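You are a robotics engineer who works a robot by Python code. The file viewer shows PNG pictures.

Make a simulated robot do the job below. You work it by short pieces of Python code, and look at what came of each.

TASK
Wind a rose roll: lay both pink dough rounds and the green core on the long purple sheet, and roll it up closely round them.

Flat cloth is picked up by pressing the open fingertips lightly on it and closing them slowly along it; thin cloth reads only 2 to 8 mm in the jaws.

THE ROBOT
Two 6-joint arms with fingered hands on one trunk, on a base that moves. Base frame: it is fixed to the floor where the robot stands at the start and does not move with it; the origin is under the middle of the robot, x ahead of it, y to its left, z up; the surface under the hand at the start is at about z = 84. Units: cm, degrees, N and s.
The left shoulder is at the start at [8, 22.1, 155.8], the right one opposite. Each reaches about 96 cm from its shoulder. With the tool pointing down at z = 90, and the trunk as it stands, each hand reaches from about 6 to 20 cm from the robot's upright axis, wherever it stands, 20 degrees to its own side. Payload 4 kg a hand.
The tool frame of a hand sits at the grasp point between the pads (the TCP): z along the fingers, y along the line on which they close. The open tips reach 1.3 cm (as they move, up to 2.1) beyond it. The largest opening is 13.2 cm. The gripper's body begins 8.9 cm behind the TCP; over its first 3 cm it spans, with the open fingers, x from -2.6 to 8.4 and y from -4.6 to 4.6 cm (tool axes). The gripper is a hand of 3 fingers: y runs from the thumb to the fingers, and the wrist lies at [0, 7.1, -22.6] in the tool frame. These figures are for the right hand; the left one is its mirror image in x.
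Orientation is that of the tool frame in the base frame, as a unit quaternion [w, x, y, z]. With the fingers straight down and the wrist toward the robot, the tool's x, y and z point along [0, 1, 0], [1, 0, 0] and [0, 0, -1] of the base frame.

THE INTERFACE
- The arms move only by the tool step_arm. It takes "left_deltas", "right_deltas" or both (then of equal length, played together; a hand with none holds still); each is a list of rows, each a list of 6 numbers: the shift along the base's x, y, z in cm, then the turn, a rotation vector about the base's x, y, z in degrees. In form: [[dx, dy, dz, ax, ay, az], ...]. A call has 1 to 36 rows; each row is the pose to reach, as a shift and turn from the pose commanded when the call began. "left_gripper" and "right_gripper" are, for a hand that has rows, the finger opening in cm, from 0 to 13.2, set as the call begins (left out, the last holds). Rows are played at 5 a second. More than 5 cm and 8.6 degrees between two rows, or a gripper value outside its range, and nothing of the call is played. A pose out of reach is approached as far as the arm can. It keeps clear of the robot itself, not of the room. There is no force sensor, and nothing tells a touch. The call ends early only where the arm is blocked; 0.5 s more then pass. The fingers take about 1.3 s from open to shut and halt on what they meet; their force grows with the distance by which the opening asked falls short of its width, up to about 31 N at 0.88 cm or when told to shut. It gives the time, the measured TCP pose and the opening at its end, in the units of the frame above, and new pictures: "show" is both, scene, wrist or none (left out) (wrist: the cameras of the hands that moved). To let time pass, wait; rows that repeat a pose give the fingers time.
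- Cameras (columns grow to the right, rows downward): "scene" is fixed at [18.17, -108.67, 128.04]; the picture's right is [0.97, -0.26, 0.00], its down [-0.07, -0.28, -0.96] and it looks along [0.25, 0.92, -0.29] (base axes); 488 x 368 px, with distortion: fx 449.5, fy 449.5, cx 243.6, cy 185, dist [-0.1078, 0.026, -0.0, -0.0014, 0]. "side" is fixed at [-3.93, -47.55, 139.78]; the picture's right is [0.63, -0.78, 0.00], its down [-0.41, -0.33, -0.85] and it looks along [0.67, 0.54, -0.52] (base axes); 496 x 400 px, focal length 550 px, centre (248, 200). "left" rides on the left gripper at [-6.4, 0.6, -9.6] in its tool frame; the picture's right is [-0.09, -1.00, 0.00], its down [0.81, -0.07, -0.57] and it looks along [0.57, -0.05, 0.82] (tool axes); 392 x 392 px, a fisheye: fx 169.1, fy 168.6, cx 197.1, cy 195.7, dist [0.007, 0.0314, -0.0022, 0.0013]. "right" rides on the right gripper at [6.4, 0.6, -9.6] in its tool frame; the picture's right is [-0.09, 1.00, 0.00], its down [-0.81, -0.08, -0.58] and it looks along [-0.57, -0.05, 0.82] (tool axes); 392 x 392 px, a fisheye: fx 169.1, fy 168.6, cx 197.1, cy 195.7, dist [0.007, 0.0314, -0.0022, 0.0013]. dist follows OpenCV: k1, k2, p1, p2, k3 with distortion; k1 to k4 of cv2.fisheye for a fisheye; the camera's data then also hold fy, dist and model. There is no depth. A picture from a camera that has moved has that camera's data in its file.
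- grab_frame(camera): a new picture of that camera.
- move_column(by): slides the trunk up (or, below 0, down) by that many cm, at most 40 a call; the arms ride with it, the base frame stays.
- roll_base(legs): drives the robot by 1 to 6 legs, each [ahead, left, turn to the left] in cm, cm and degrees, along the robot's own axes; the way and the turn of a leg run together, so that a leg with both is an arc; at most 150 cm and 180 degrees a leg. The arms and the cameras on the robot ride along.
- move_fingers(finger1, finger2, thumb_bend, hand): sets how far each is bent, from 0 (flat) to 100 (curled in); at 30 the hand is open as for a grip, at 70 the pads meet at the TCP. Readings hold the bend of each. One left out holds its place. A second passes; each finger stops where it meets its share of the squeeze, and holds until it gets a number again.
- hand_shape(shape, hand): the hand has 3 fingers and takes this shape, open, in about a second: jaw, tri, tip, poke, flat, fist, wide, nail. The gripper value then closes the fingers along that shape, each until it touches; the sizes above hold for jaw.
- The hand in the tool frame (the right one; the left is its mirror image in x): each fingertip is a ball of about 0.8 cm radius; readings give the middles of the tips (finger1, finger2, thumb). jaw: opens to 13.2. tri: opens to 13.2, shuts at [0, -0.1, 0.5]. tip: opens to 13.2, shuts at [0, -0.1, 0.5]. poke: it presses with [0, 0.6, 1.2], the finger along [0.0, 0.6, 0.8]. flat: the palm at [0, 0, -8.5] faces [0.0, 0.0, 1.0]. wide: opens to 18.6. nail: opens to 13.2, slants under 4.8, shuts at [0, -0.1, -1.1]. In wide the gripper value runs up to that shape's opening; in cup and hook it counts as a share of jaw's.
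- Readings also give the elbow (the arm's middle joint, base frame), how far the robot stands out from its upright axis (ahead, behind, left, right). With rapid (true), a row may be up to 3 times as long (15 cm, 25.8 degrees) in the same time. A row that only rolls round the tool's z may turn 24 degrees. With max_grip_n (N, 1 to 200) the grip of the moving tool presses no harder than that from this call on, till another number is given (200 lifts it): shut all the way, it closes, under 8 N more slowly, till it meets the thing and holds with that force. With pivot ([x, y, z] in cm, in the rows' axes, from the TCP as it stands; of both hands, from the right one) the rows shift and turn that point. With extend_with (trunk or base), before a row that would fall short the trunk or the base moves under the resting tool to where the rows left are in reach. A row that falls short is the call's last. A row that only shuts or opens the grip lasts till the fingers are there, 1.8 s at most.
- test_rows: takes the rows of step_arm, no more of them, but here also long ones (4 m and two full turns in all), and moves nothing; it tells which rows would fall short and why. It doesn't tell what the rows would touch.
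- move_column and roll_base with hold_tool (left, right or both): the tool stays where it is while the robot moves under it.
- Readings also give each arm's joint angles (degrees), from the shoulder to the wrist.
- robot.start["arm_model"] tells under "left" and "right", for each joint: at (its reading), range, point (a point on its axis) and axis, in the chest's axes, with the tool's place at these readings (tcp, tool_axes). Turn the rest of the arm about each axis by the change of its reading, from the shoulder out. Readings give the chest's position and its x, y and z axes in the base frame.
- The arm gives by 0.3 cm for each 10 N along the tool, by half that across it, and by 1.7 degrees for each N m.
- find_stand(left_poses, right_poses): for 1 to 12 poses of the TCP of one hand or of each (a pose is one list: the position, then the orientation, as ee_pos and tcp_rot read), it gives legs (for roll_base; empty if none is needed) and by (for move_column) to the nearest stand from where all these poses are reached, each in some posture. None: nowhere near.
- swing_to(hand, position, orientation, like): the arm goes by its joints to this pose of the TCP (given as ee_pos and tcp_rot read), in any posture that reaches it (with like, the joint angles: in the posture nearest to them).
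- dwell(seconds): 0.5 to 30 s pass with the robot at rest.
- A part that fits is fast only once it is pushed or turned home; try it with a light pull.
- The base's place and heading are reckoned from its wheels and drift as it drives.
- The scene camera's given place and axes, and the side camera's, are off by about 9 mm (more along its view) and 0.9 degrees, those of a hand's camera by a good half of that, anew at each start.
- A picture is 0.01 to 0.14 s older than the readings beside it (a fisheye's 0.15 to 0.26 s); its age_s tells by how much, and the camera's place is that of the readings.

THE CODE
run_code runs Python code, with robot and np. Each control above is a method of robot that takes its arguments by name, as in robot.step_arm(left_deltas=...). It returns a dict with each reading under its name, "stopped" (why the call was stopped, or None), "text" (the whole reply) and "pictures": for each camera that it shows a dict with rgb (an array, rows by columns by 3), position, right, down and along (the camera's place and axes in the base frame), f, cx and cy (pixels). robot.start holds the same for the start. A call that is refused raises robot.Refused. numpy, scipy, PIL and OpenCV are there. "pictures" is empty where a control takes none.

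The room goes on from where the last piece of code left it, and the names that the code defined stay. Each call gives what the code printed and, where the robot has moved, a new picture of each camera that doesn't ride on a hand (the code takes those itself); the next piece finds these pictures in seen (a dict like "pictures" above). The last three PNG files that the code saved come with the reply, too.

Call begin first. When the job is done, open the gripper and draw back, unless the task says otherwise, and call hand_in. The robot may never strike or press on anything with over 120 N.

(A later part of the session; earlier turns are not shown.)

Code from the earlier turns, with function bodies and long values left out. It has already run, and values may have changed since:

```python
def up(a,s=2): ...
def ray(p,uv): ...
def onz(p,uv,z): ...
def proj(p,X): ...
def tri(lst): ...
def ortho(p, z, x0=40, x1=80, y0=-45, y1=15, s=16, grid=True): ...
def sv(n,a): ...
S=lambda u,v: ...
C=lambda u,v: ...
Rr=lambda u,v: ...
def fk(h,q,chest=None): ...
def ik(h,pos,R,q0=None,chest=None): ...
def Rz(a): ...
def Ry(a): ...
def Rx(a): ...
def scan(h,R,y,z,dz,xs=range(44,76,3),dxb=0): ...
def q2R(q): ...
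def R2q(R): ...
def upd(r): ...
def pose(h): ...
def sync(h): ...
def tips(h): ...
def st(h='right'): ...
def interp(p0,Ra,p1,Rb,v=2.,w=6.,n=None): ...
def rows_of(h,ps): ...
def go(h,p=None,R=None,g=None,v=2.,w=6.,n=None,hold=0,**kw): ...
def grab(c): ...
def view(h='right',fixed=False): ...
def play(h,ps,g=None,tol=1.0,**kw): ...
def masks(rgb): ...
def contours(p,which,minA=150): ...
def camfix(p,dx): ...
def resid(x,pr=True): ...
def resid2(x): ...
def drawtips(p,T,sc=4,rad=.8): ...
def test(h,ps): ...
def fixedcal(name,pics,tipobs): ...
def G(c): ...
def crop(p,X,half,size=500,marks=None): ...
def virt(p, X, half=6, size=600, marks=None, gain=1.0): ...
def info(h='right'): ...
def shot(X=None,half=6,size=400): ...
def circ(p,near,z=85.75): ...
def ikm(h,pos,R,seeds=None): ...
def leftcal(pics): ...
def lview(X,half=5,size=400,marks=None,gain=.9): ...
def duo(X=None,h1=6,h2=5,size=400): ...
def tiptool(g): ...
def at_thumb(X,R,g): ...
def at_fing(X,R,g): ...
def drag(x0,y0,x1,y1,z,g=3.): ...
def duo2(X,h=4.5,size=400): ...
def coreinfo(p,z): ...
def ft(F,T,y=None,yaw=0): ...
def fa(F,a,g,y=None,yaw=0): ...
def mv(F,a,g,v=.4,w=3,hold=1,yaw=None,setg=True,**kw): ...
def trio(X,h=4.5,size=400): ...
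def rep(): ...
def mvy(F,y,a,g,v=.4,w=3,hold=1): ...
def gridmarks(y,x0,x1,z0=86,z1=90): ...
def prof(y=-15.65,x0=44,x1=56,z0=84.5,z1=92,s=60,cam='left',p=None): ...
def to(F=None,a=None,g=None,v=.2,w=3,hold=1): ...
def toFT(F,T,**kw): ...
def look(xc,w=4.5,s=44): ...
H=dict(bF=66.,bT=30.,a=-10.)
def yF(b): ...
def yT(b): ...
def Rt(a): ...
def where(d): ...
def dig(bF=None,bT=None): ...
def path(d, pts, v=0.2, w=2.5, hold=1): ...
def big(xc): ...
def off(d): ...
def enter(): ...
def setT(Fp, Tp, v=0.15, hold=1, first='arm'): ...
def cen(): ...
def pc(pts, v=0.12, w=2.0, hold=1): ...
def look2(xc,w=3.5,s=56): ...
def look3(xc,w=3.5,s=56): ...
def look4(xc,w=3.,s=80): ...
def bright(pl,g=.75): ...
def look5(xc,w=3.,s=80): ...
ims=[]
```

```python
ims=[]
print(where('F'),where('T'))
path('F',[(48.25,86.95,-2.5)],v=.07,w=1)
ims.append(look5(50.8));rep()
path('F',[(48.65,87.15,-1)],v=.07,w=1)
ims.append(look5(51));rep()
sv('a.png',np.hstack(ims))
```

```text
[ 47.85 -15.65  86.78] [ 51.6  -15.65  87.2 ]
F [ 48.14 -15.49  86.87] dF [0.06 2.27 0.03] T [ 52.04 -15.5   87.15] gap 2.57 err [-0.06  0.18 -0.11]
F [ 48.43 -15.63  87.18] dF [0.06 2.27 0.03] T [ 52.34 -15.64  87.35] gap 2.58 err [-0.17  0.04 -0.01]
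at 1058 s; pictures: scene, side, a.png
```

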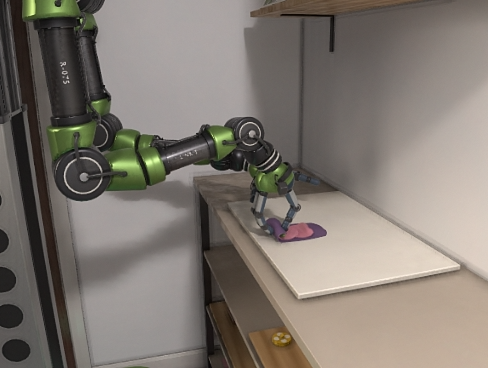

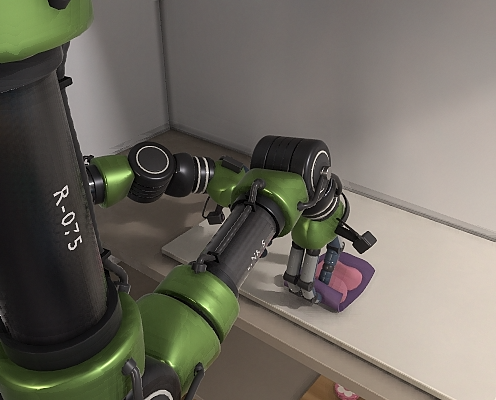

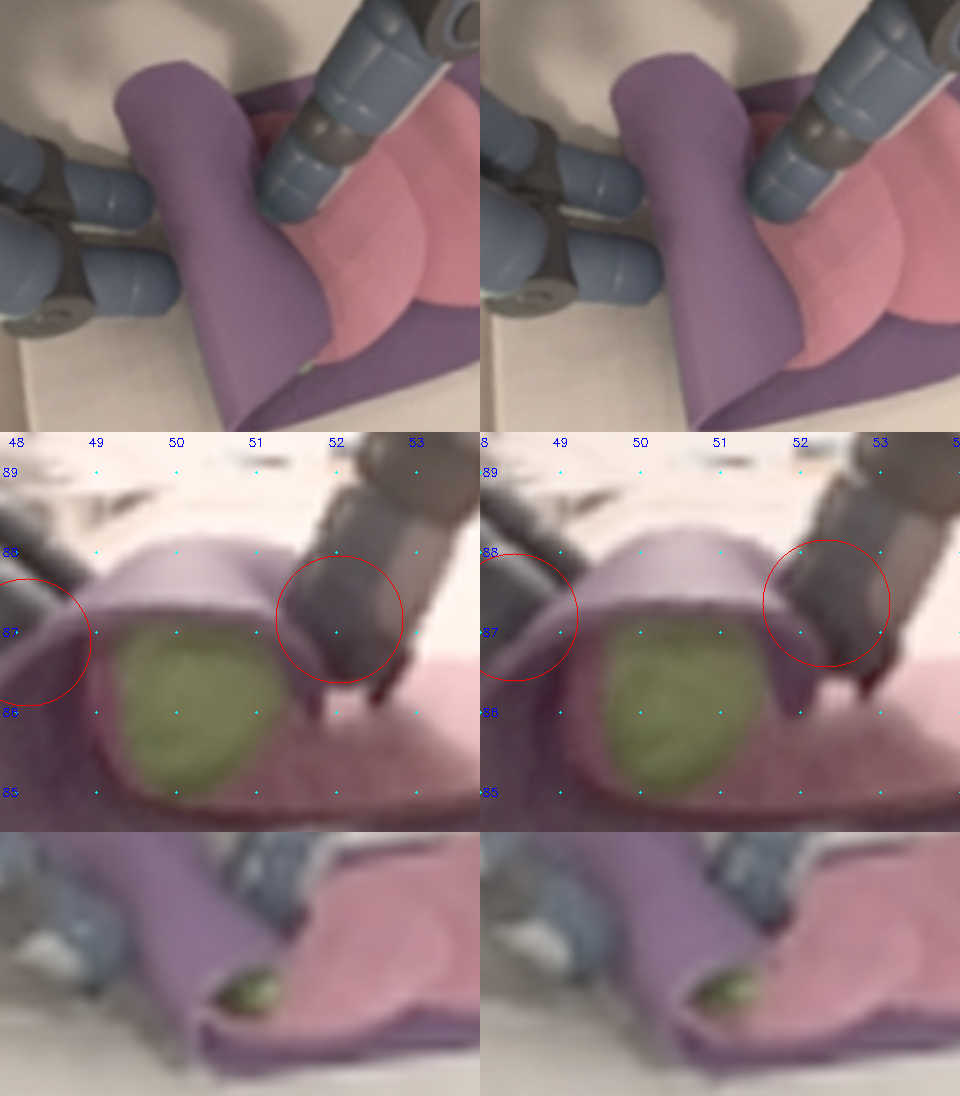

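```python
ims=[]
setT((49.15,87.1),(52.7,87.4),v=.07)
ims.append(look5(51.3));rep();print(H)
path('F',[(49.5,87.2,H['a']+1.5)],v=.07,w=1)
ims.append(look5(51.6));rep()
sv('a.png',np.hstack(ims))
```

```text
F [ 49.04 -15.64  87.26] dF [0.06 2.27 0.03] T [ 52.72 -15.58  87.5 ] gap 2.39 err [-0.06  0.03  0.12]
{'bF': 66, 'bT': 62.90000000000047, 'a': np.float64(-3.222697457150935)}
F [ 49.56 -15.61  87.12] dF [0.06 2.27 0.04] T [ 53.24 -15.56  87.29] gap 2.39 err [ 0.1   0.05 -0.11]
at 1063 s; pictures: scene, side, a.png
```

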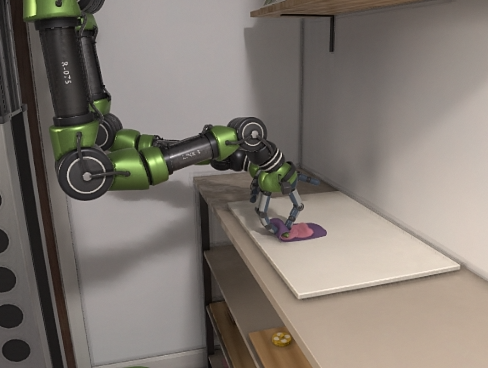

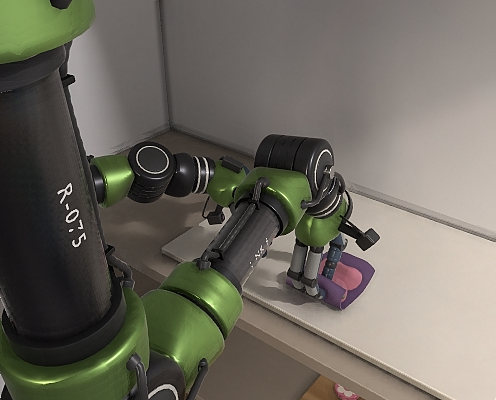

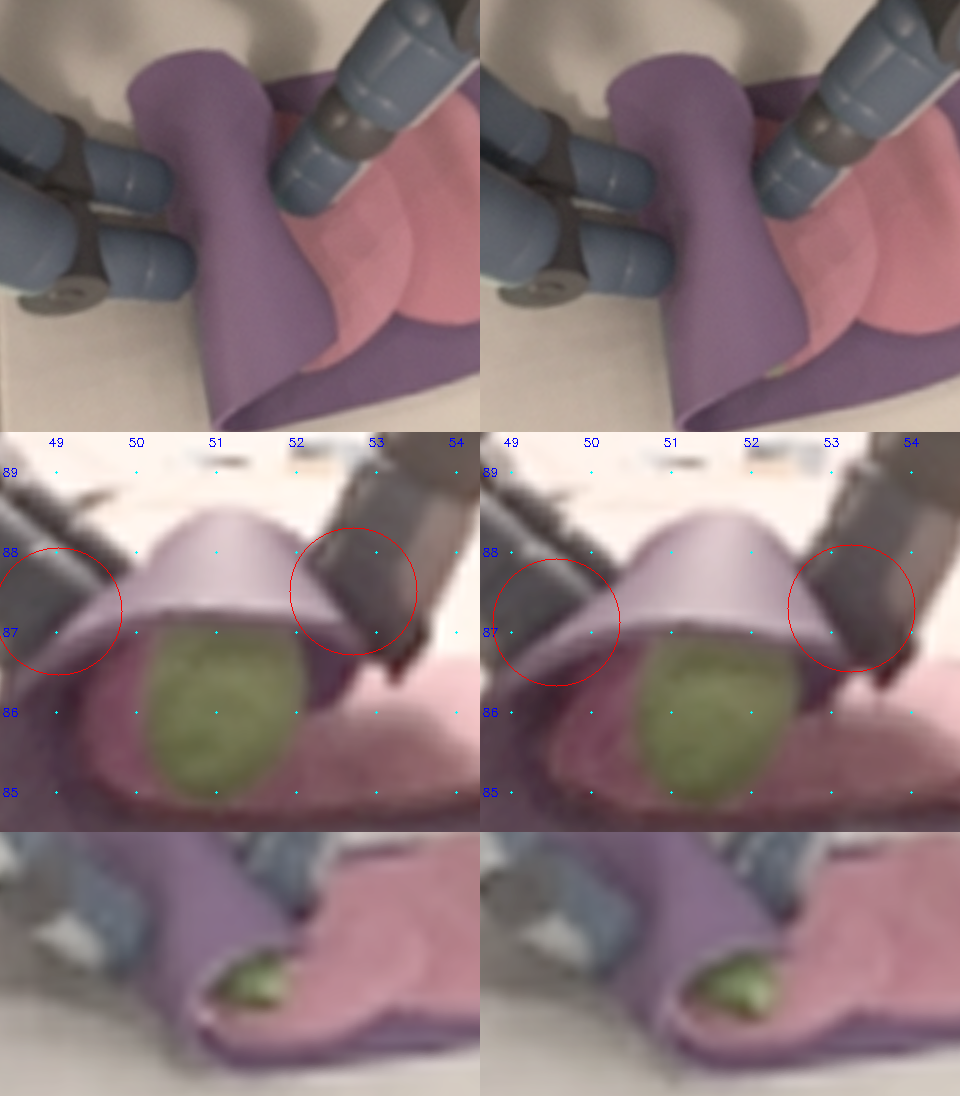

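```python
ims=[]
path('T',[(53.35,87.25,8)],v=.07,w=1.2)
ims.append(look5(51.8));rep()
path('T',[(53.8,87.35,12)],v=.07,w=1)
ims.append(look5(52));rep()
sv('a.png',np.hstack(ims))
```

```text
F [ 49.8  -15.5   87.54] dF [0.06 2.27 0.02] T [ 53.46 -15.44  87.08] gap 2.39 err [ 0.03  0.17 -0.15]
F [ 50.31 -15.54  88.04] dF [0.08 2.27 0.02] T [ 53.93 -15.5   87.32] gap 2.39 err [ 0.05  0.11 -0.  ]
at 1068 s; pictures: scene, side, a.png
```

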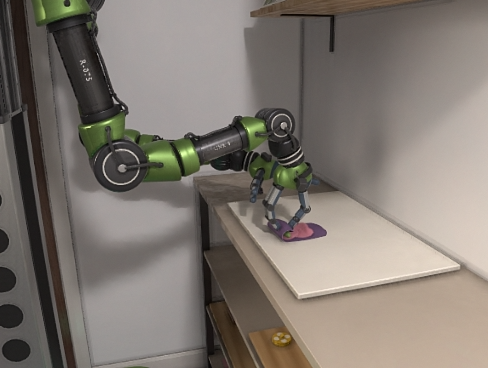

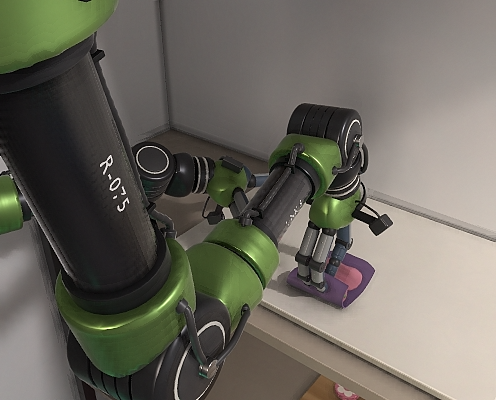

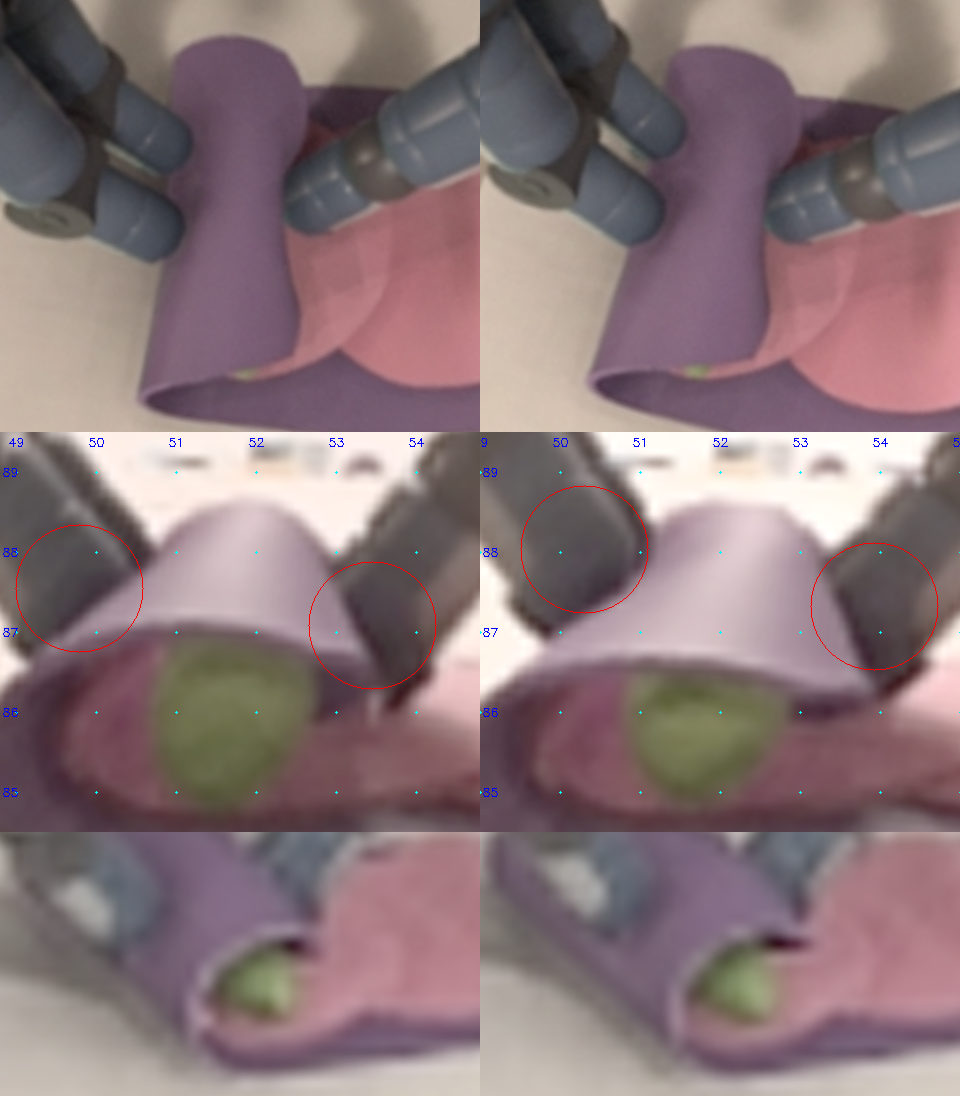

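```python
ims=[]
path('T',[(54.2,87.45,11)],v=.1,w=1)
ims.append(look5(52.3));rep()
path('T',[(54.55,87.35,13.5)],v=.1,w=1)
ims.append(look5(52.5));rep()
sv('a.png',np.hstack(ims))
```

```text
F [ 50.53 -15.57  87.92] dF [0.07 2.27 0.01] T [ 54.16 -15.53  87.26] gap 2.38 err [-0.11  0.09 -0.16]
F [ 51.05 -15.55  87.95] dF [0.08 2.27 0.01] T [ 54.65 -15.51  87.14] gap 2.38 err [ 0.03  0.09 -0.18]
at 1072 s; pictures: scene, side, a.png
```

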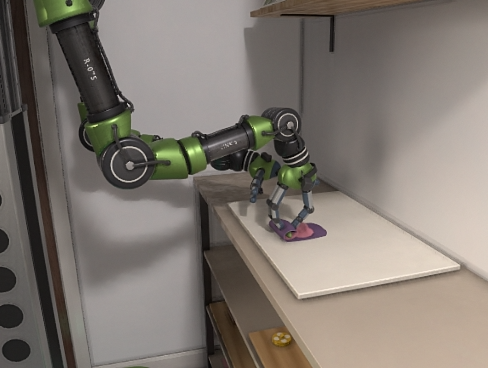

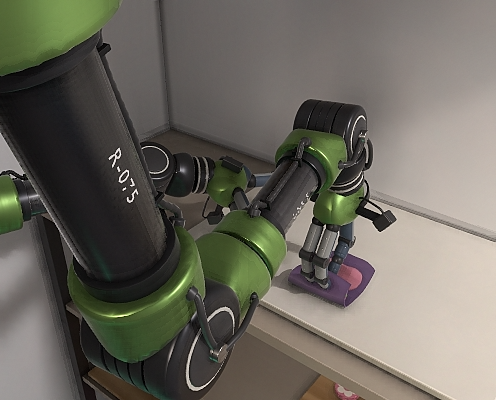

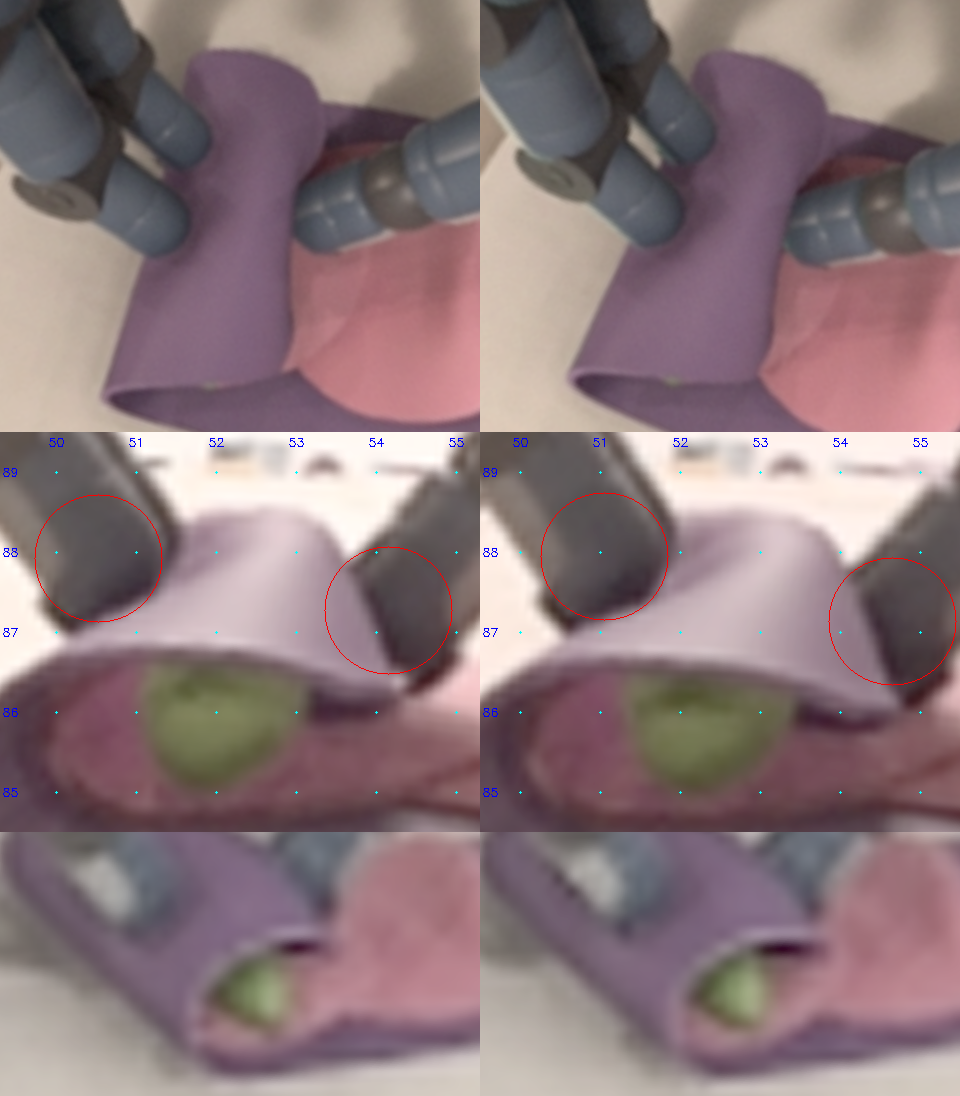

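```python
ims=[]
print(where('F'),where('T'),H)
setT((51.15,88.15),(54.85,87.45),v=.07,first='arm')
ims.append(look5(52.6));rep();print(H)
setT((51.25,88.25),(55.15,87.75),v=.07,first='arm')
ims.append(look5(52.6));rep();print(H)
sv('a.png',np.hstack(ims))
```

```text
[ 51.06 -15.62  88.08] [ 54.55 -15.65  87.35] {'bF': 66, 'bT': 62.90000000000047, 'a': 13.5}
F [ 51.02 -15.57  88.01] dF [0.07 2.27 0.02] T [ 54.91 -15.62  87.27] gap 2.57 err [-0.09  0.1  -0.19]
{'bF': 66, 'bT': 61.650000000000446, 'a': np.float64(12.233667399343139)}
F [ 51.2  -15.56  88.29] dF [0.05 2.27 0.02] T [ 55.13 -15.53  87.76] gap 2.68 err [-0.01  0.11 -0.  ]
{'bF': 66, 'bT': 60.65000000000043, 'a': np.float64(8.76308415513959)}
at 1077 s; pictures: scene, side, a.png
```

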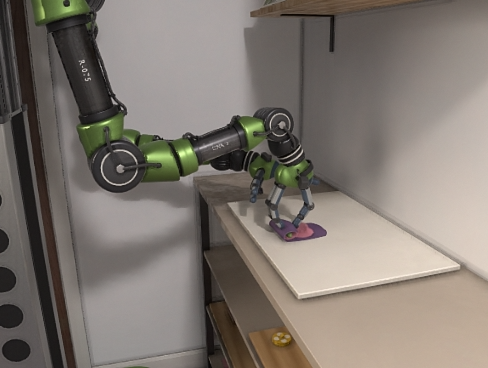

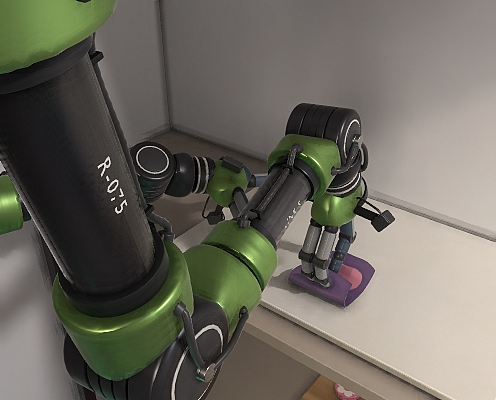

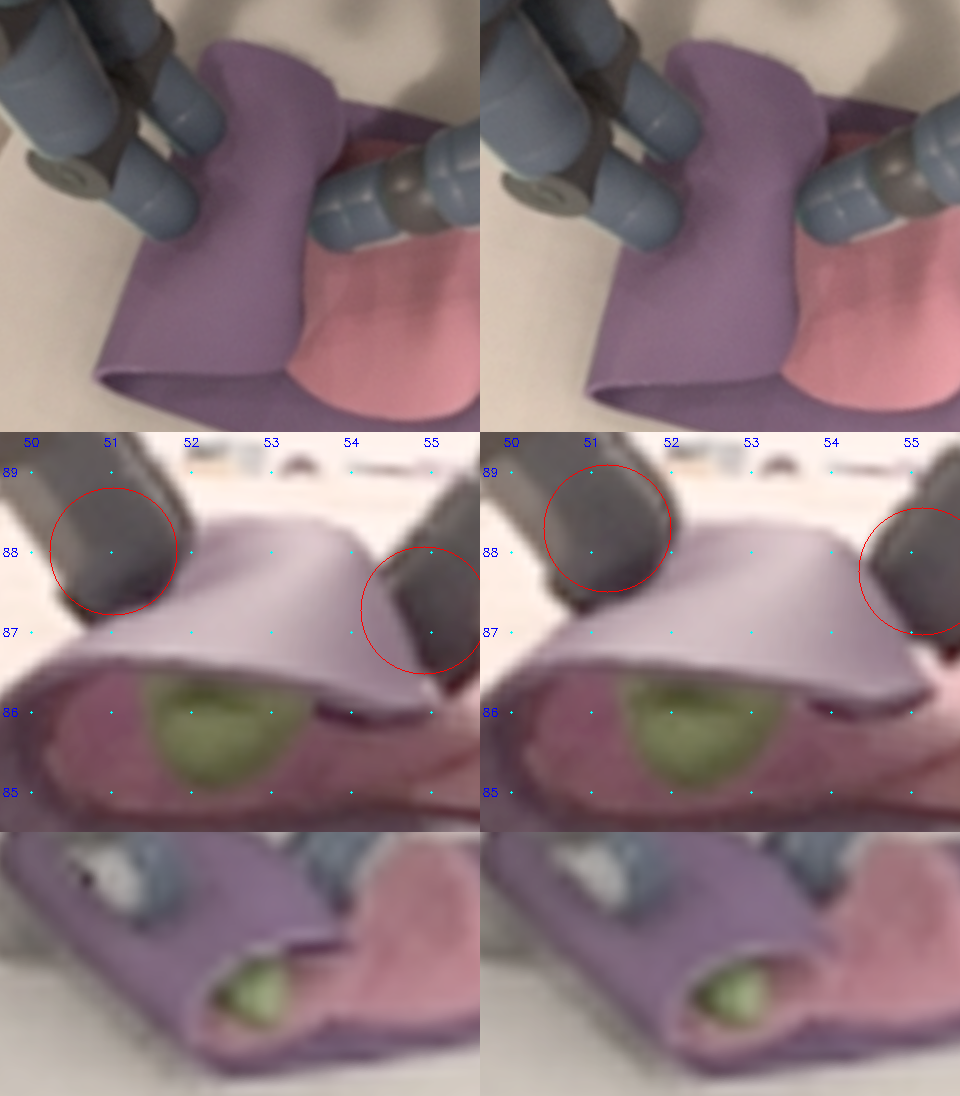

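```python
ims=[]
setT((50.6,88.0),(54.65,87.3),v=.1)
setT((49.7,87.45),(53.9,87.25),v=.1)
ims.append(look5(52));rep();print(H)
path('T',[(53.2,87.25,-5.5)],v=.08,w=1)
ims.append(look5(51.5));rep();print(H)
sv('a.png',np.hstack(ims))
```

```text
F [ 49.61 -15.55  87.41] dF [0.06 2.27 0.03] T [ 53.9  -15.53  87.16] gap 2.9 err [-0.04  0.12 -0.09]
{'bF': 66, 'bT': 59.00000000000041, 'a': np.float64(4.090076233828617)}
F [ 49.   -15.52  86.61] dF [0.06 2.27 0.03] T [ 53.27 -15.51  87.07] gap 2.9 err [ 0.02  0.14 -0.17]
{'bF': 66, 'bT': 59.00000000000041, 'a': -5.5}
at 1086 s; pictures: scene, side, a.png
```

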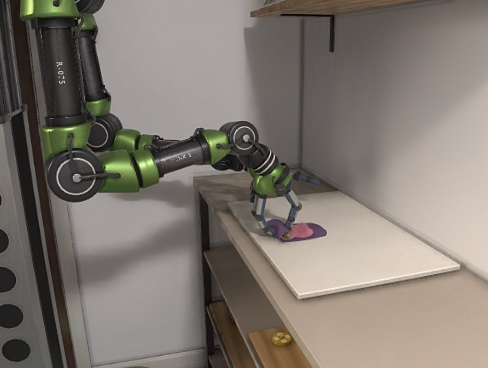

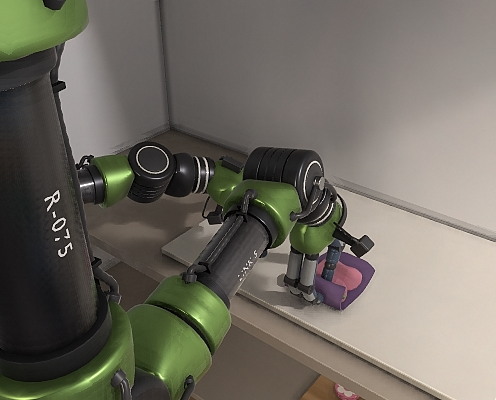

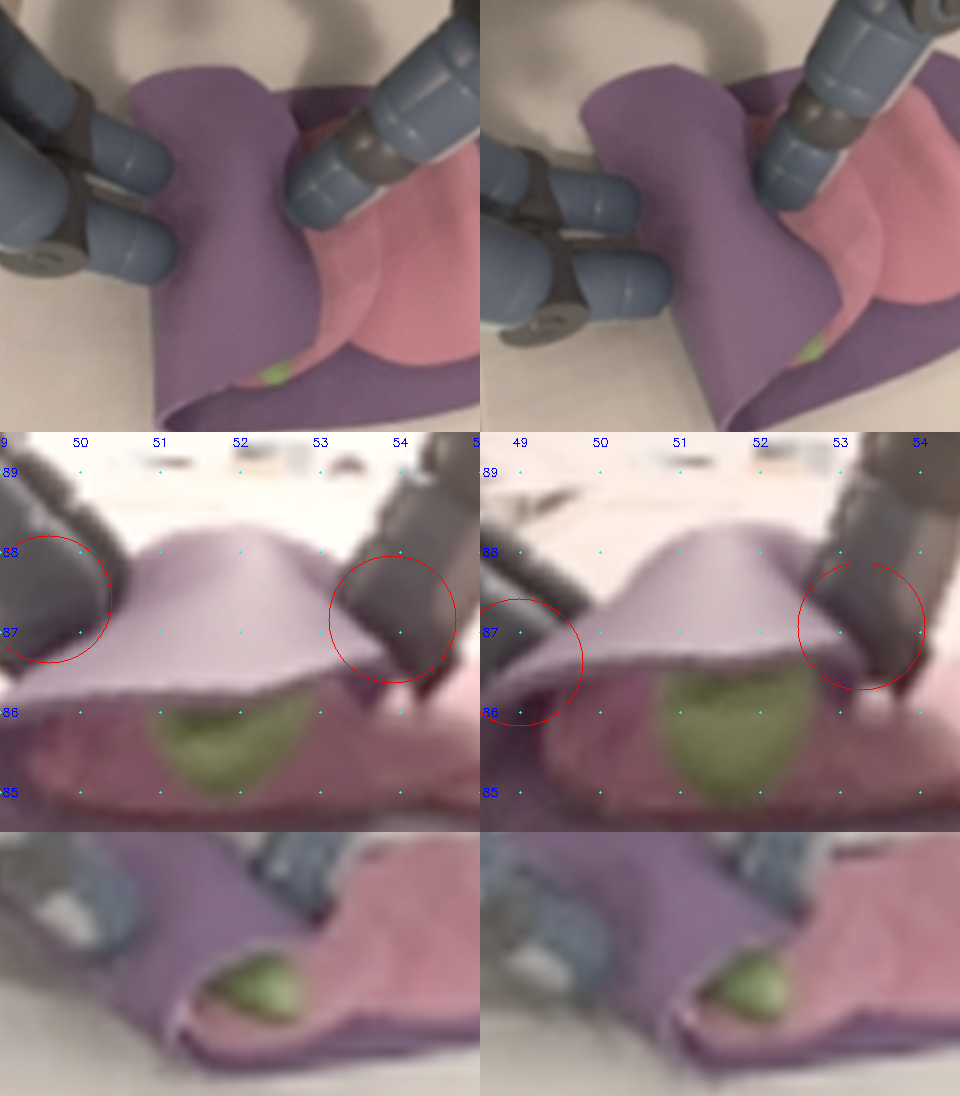

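```python
ims=[]
path('T',[(52.5,87.3,-6)],v=.06,w=1)
ims.append(look5(51.2));rep()
path('T',[(51.85,87.3,-6)],v=.06,w=1)
ims.append(look5(50.8));rep();print(H)
sv('a.png',np.hstack(ims))
```

```text
F [ 48.32 -15.56  86.66] dF [0.06 2.27 0.04] T [ 52.59 -15.55  87.16] gap 2.91 err [ 0.05  0.1  -0.14]
F [ 47.74 -15.47  86.7 ] dF [0.06 2.27 0.04] T [ 52.01 -15.46  87.21] gap 2.91 err [ 0.11  0.19 -0.1 ]
{'bF': 66, 'bT': 59.00000000000041, 'a': -6}
at 1092 s; pictures: scene, side, a.png
```

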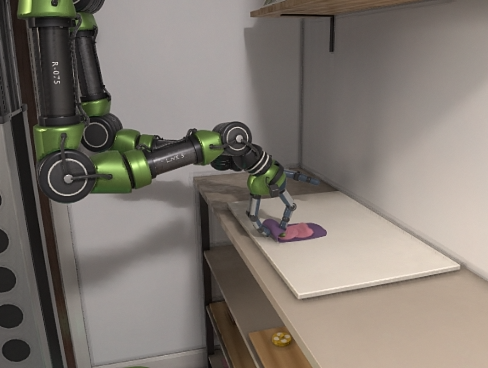

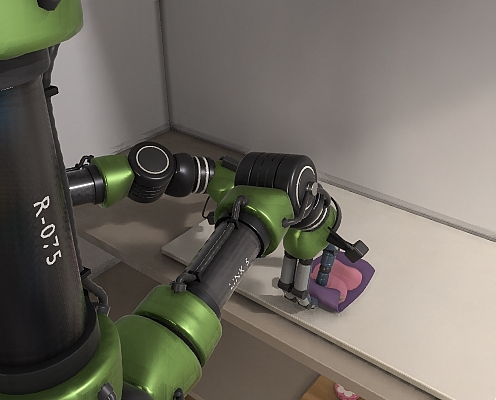

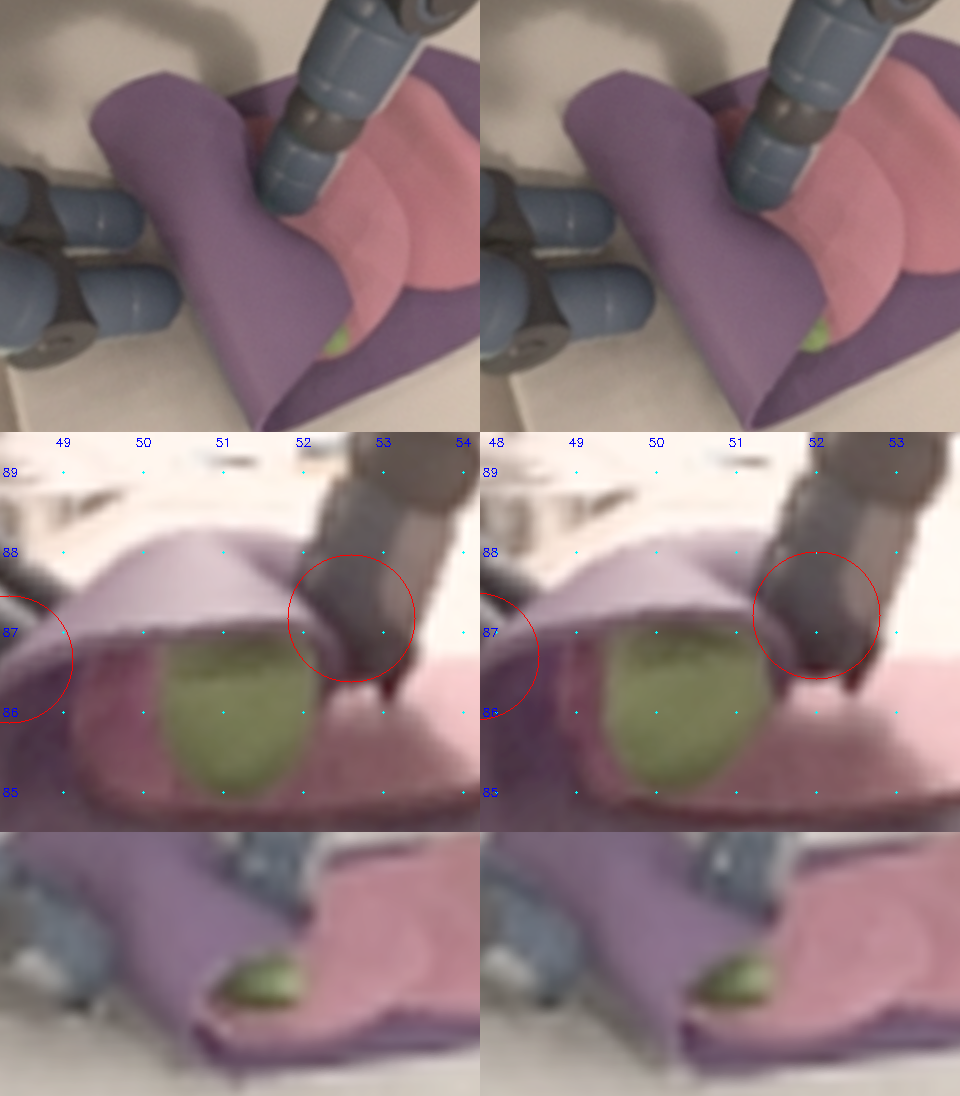

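```python
ims=[]
setT((48.05,86.72),(51.9,87.28),v=.06)
setT((48.25,86.72),(51.92,87.25),v=.06)
ims.append(look5(50.8));rep();print(H)
def cyc(c0,ds,ph0,RF=2.05,r=1.25,zT=lambda d:87.27):
    pts=[]
    sp=np.linalg.norm((off('T')-off('F'))[1:]);o=off('T')-off('F');a0=np.degrees(np.arctan2(-o[2],-o[1]))
    for d in ds:
        ph=np.radians(ph0)+d/r
        F=np.array([c0[0]+d-RF*np.cos(ph),c0[1]+RF*np.sin(ph)])
        a=np.degrees(np.arcsin((F[1]-zT(d))/sp))+a0
        pts.append((F[0],F[1],a))
    return pts
P=cyc((50.28,87.05),np.arange(0,1.71,.1),-9.5)
print(np.round(P,2))
path('F',P[1:6],v=.1,w=1.5)
ims.append(look5(51));rep();print(H,where('T'))
sv('a.png',np.hstack(ims))
```

```text
F [ 48.13 -15.54  86.63] dF [0.06 2.27 0.04] T [ 51.9  -15.48  87.15] gap 2.43 err [-0.07  0.12 -0.11]
{'bF': 66, 'bT': 62.000000000000455, 'a': np.float64(-6.673523245616659)}
[[48.26 86.71 -7.11]
 [48.34 86.87 -4.58]
 [48.43 87.04 -2.04]
 [48.54 87.2   0.49]
 [48.65 87.36  3.01]
 [48.79 87.53  5.49]
 [48.93 87.68  7.94]
 [49.09 87.84 10.34]
 [49.26 87.99 12.67]
 [49.44 88.13 14.92]
 [49.63 88.26 17.09]
 [49.83 88.39 19.15]
 [50.04 88.51 21.1 ]
 [50.26 88.62 22.91]
 [50.49 88.72 24.58]
 [50.73 88.81 26.09]
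 [50.98 88.89 27.42]
 [51.23 88.96 28.57]]
F [ 48.71 -15.74  87.57] dF [0.06 2.27 0.03] T [ 52.51 -15.67  87.27] gap 2.41 err [-0.03 -0.07  0.  ]
{'bF': 66, 'bT': 62.000000000000455, 'a': np.float64(5.49493047486971)} [ 52.49 -15.65  87.27]
at 1101 s; pictures: scene, side, a.png
```

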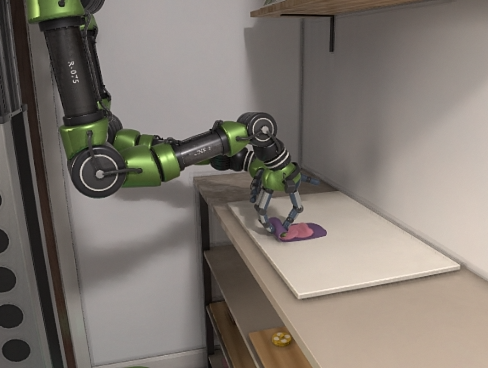

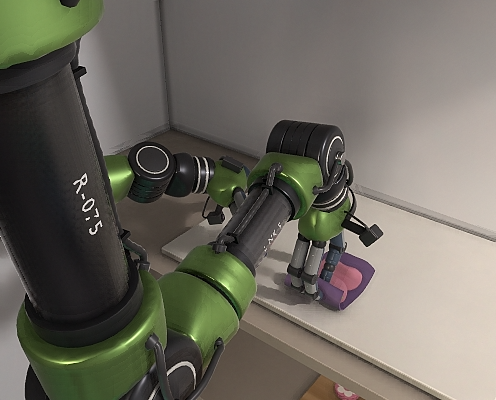

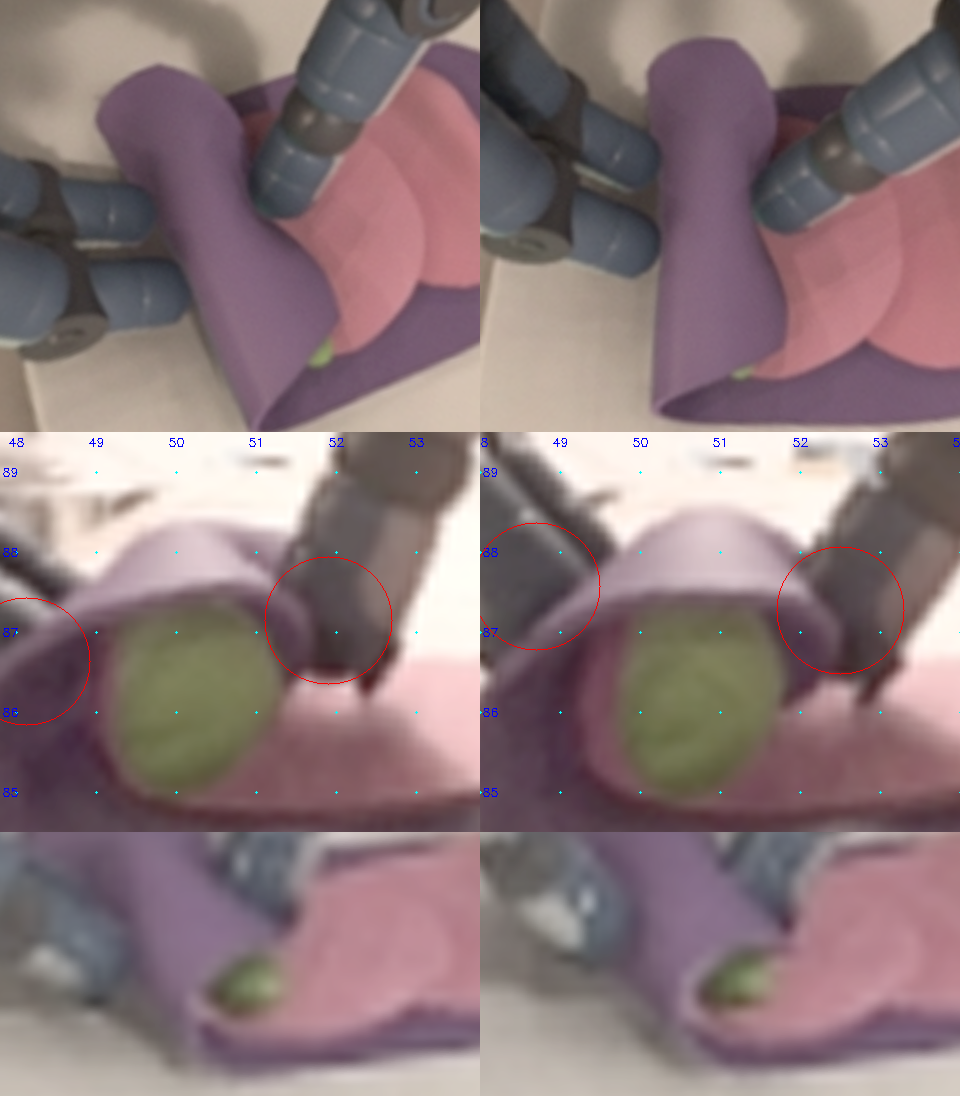

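```python
ims=[]
def ring(c,th,R): 
    t=np.radians(th);return (c[0]-R*np.sin(t),c[1]-R*np.cos(t))
setT(ring((50.85,87.05),112,1.9),(52.55,87.25),v=.07)
setT(ring((50.95,87.05),125,1.92),(52.65,87.25),v=.07)
ims.append(look5(51.2));rep();print(H,where('F'))
setT(ring((51.15,87.05),140,1.97),(52.95,87.3),v=.07)
ims.append(look5(51.4));rep();print(H,where('F'))
sv('a.png',np.hstack(ims))
```

```text
F [ 49.42 -15.4   87.98] dF [0.1  2.27 0.01] T [ 52.73 -15.42  87.09] gap 2.09 err [ 0.08  0.27 -0.23]
{'bF': 66, 'bT': 63.950000000000486, 'a': np.float64(17.085732966751305)} [ 49.38 -15.65  88.15]
F [ 49.84 -15.55  88.46] dF [0.14 2.27 0.  ] T [ 53.01 -15.62  87.18] gap 2.06 err [-0.01  0.11 -0.16]
{'bF': 66, 'bT': 64.45000000000049, 'a': np.float64(24.055228350651664)} [ 49.88 -15.65  88.56]
at 1110 s; pictures: scene, side, a.png
```

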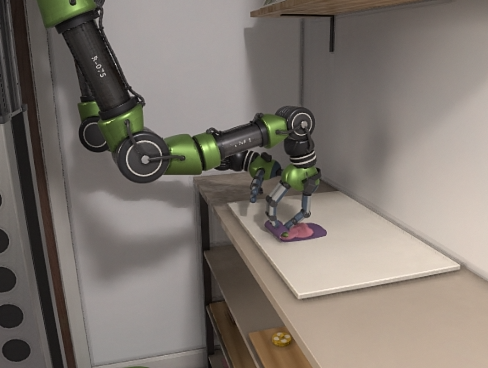

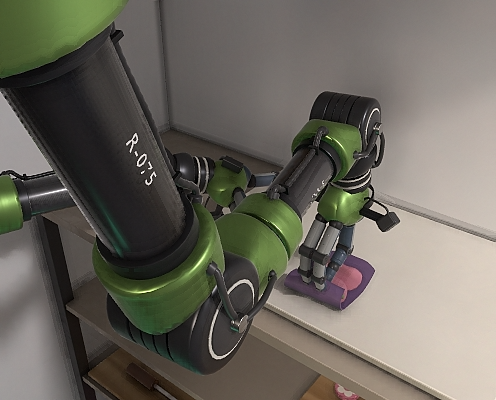

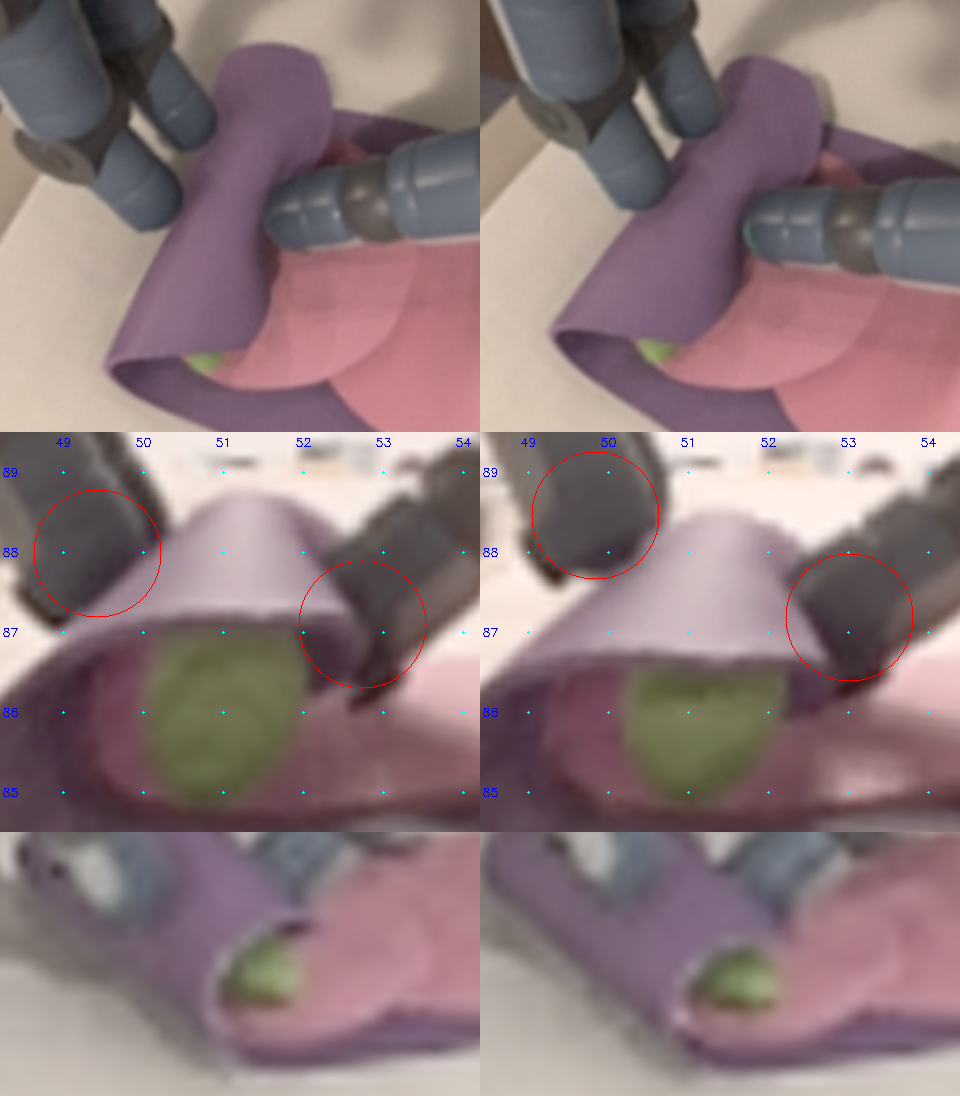

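```python
ims=[]
setT((50.15,88.52),(52.95,87.3),v=.07)
setT((50.4,88.62),(53.0,87.3),v=.07)
ims.append(look5(51.6));rep();print(H,where('F'))
path('F',[(50.85,88.8,H['a']+3)],v=.07,w=1)
ims.append(look5(51.8));rep();print(H,where('T'))
sv('a.png',np.hstack(ims))
```

```text
F [ 50.44 -15.63  88.65] dF [0.16 2.27 0.01] T [ 53.2  -15.7   87.17] gap 1.81 err [ 0.07  0.04 -0.03]
{'bF': 66, 'bT': 66.85000000000052, 'a': np.float64(28.879971120095213)} [ 50.4  -15.65  88.62]
F [ 50.68 -15.53  88.74] dF [ 0.18  2.26 -0.  ] T [ 53.36 -15.62  87.11] gap 1.81 err [-0.15  0.14 -0.12]
{'bF': 66, 'bT': 66.85000000000052, 'a': np.float64(31.879971120095213)} [ 53.38 -15.79  87.34]
at 1117 s; pictures: scene, side, a.png
```

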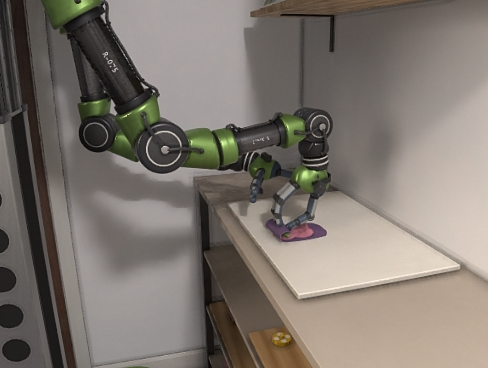

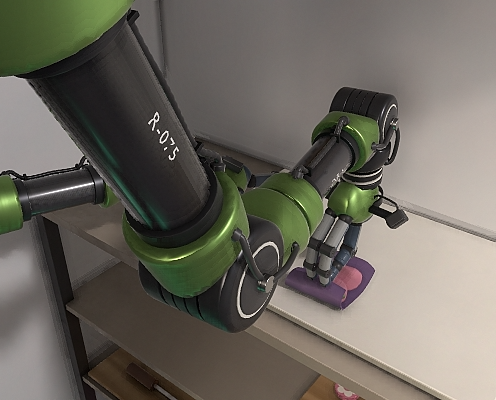

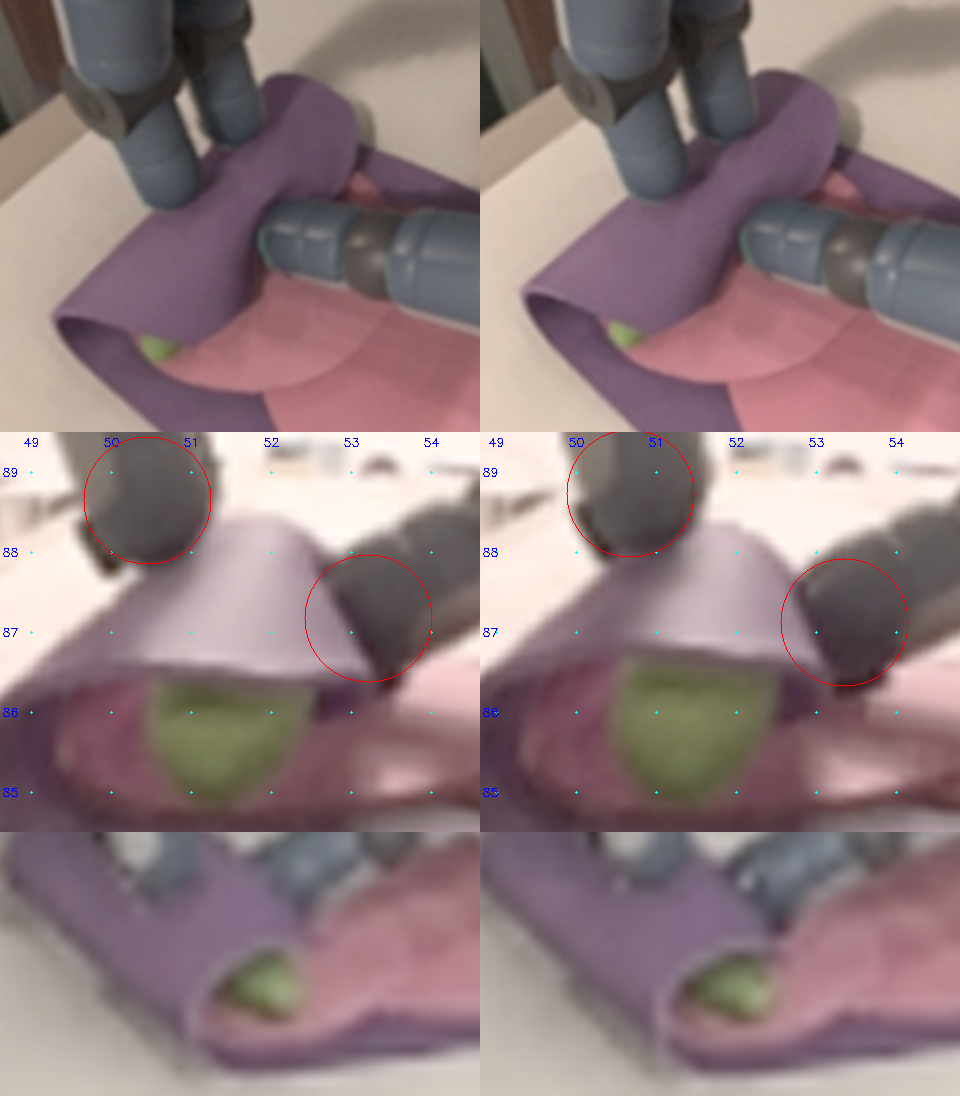

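```python
ims=[]
Tp=(53.1,87.3)
for Fp in [(50.3,88.75),(49.8,88.6),(49.35,88.25),(49.0,87.8),(48.75,87.3),(48.7,86.8)]:
    setT(Fp,Tp,v=.12,first='thumb',hold=0)
ims.append(look5(51.5));rep();print(H,where('F'))
setT((49.15,86.85),(53.05,87.3),v=.07)
ims.append(look5(51.5));rep();print(H,where('F'))
sv('a.png',np.hstack(ims))
```

```text
F [ 48.65 -15.36  86.8 ] dF [0.04 2.35 0.05] T [ 53.21 -15.39  87.27] gap 3.15 err [ 0.01  0.27 -0.05]
{'bF': 66, 'bT': 57.60000000000039, 'a': np.float64(-5.1897597443837515)} [ 48.7  -15.65  86.8 ]
F [ 49.07 -15.61  86.72] dF [ 0.07  2.32 -0.03] T [ 53.18 -15.67  87.16] gap 2.74 err [-0.03  0.03 -0.14]
{'bF': 66, 'bT': 60.700000000000436, 'a': np.float64(-5.121584131939183)} [ 49.15 -15.65  86.85]
at 1136 s; pictures: scene, side, a.png
```

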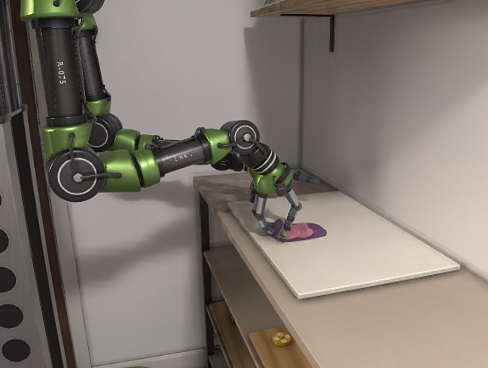

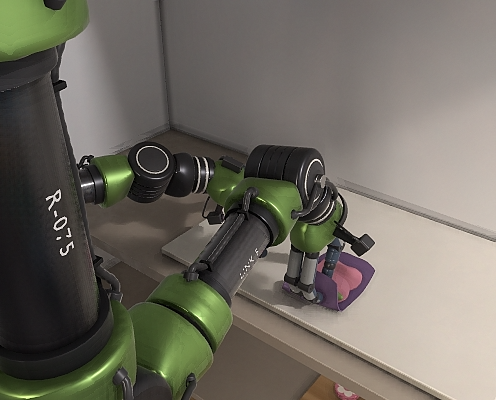

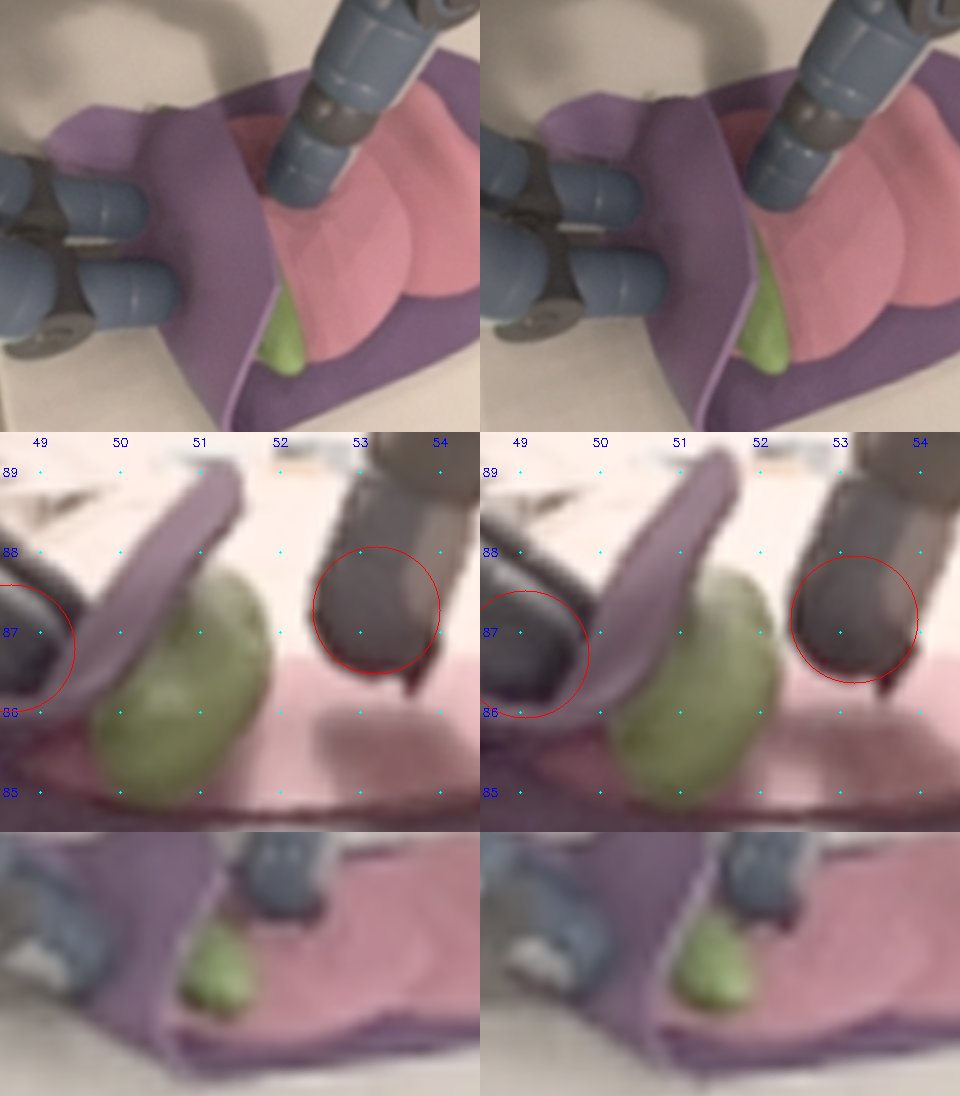

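```python
ims=[]
path('F',[(49.0,87.6,-8)],v=.1,w=1)
ims.append(look5(50,4,60));rep()
path('F',[(48.6,89.5,-10)],v=.15,w=1)
ims.append(look5(49,4,60));rep()
sv('a.png',np.hstack(ims))
```

```text
F [ 49.   -15.4   87.49] dF [ 0.04  2.34 -0.03] T [ 53.1  -15.47  88.12] gap 2.69 err [ 0.07  0.23 -0.12]
F [ 48.5  -15.58  89.31] dF [ 0.04  2.34 -0.02] T [ 52.57 -15.65  90.11] gap 2.72 err [-0.03  0.05 -0.18]
at 1142 s; pictures: scene, side, a.png
```

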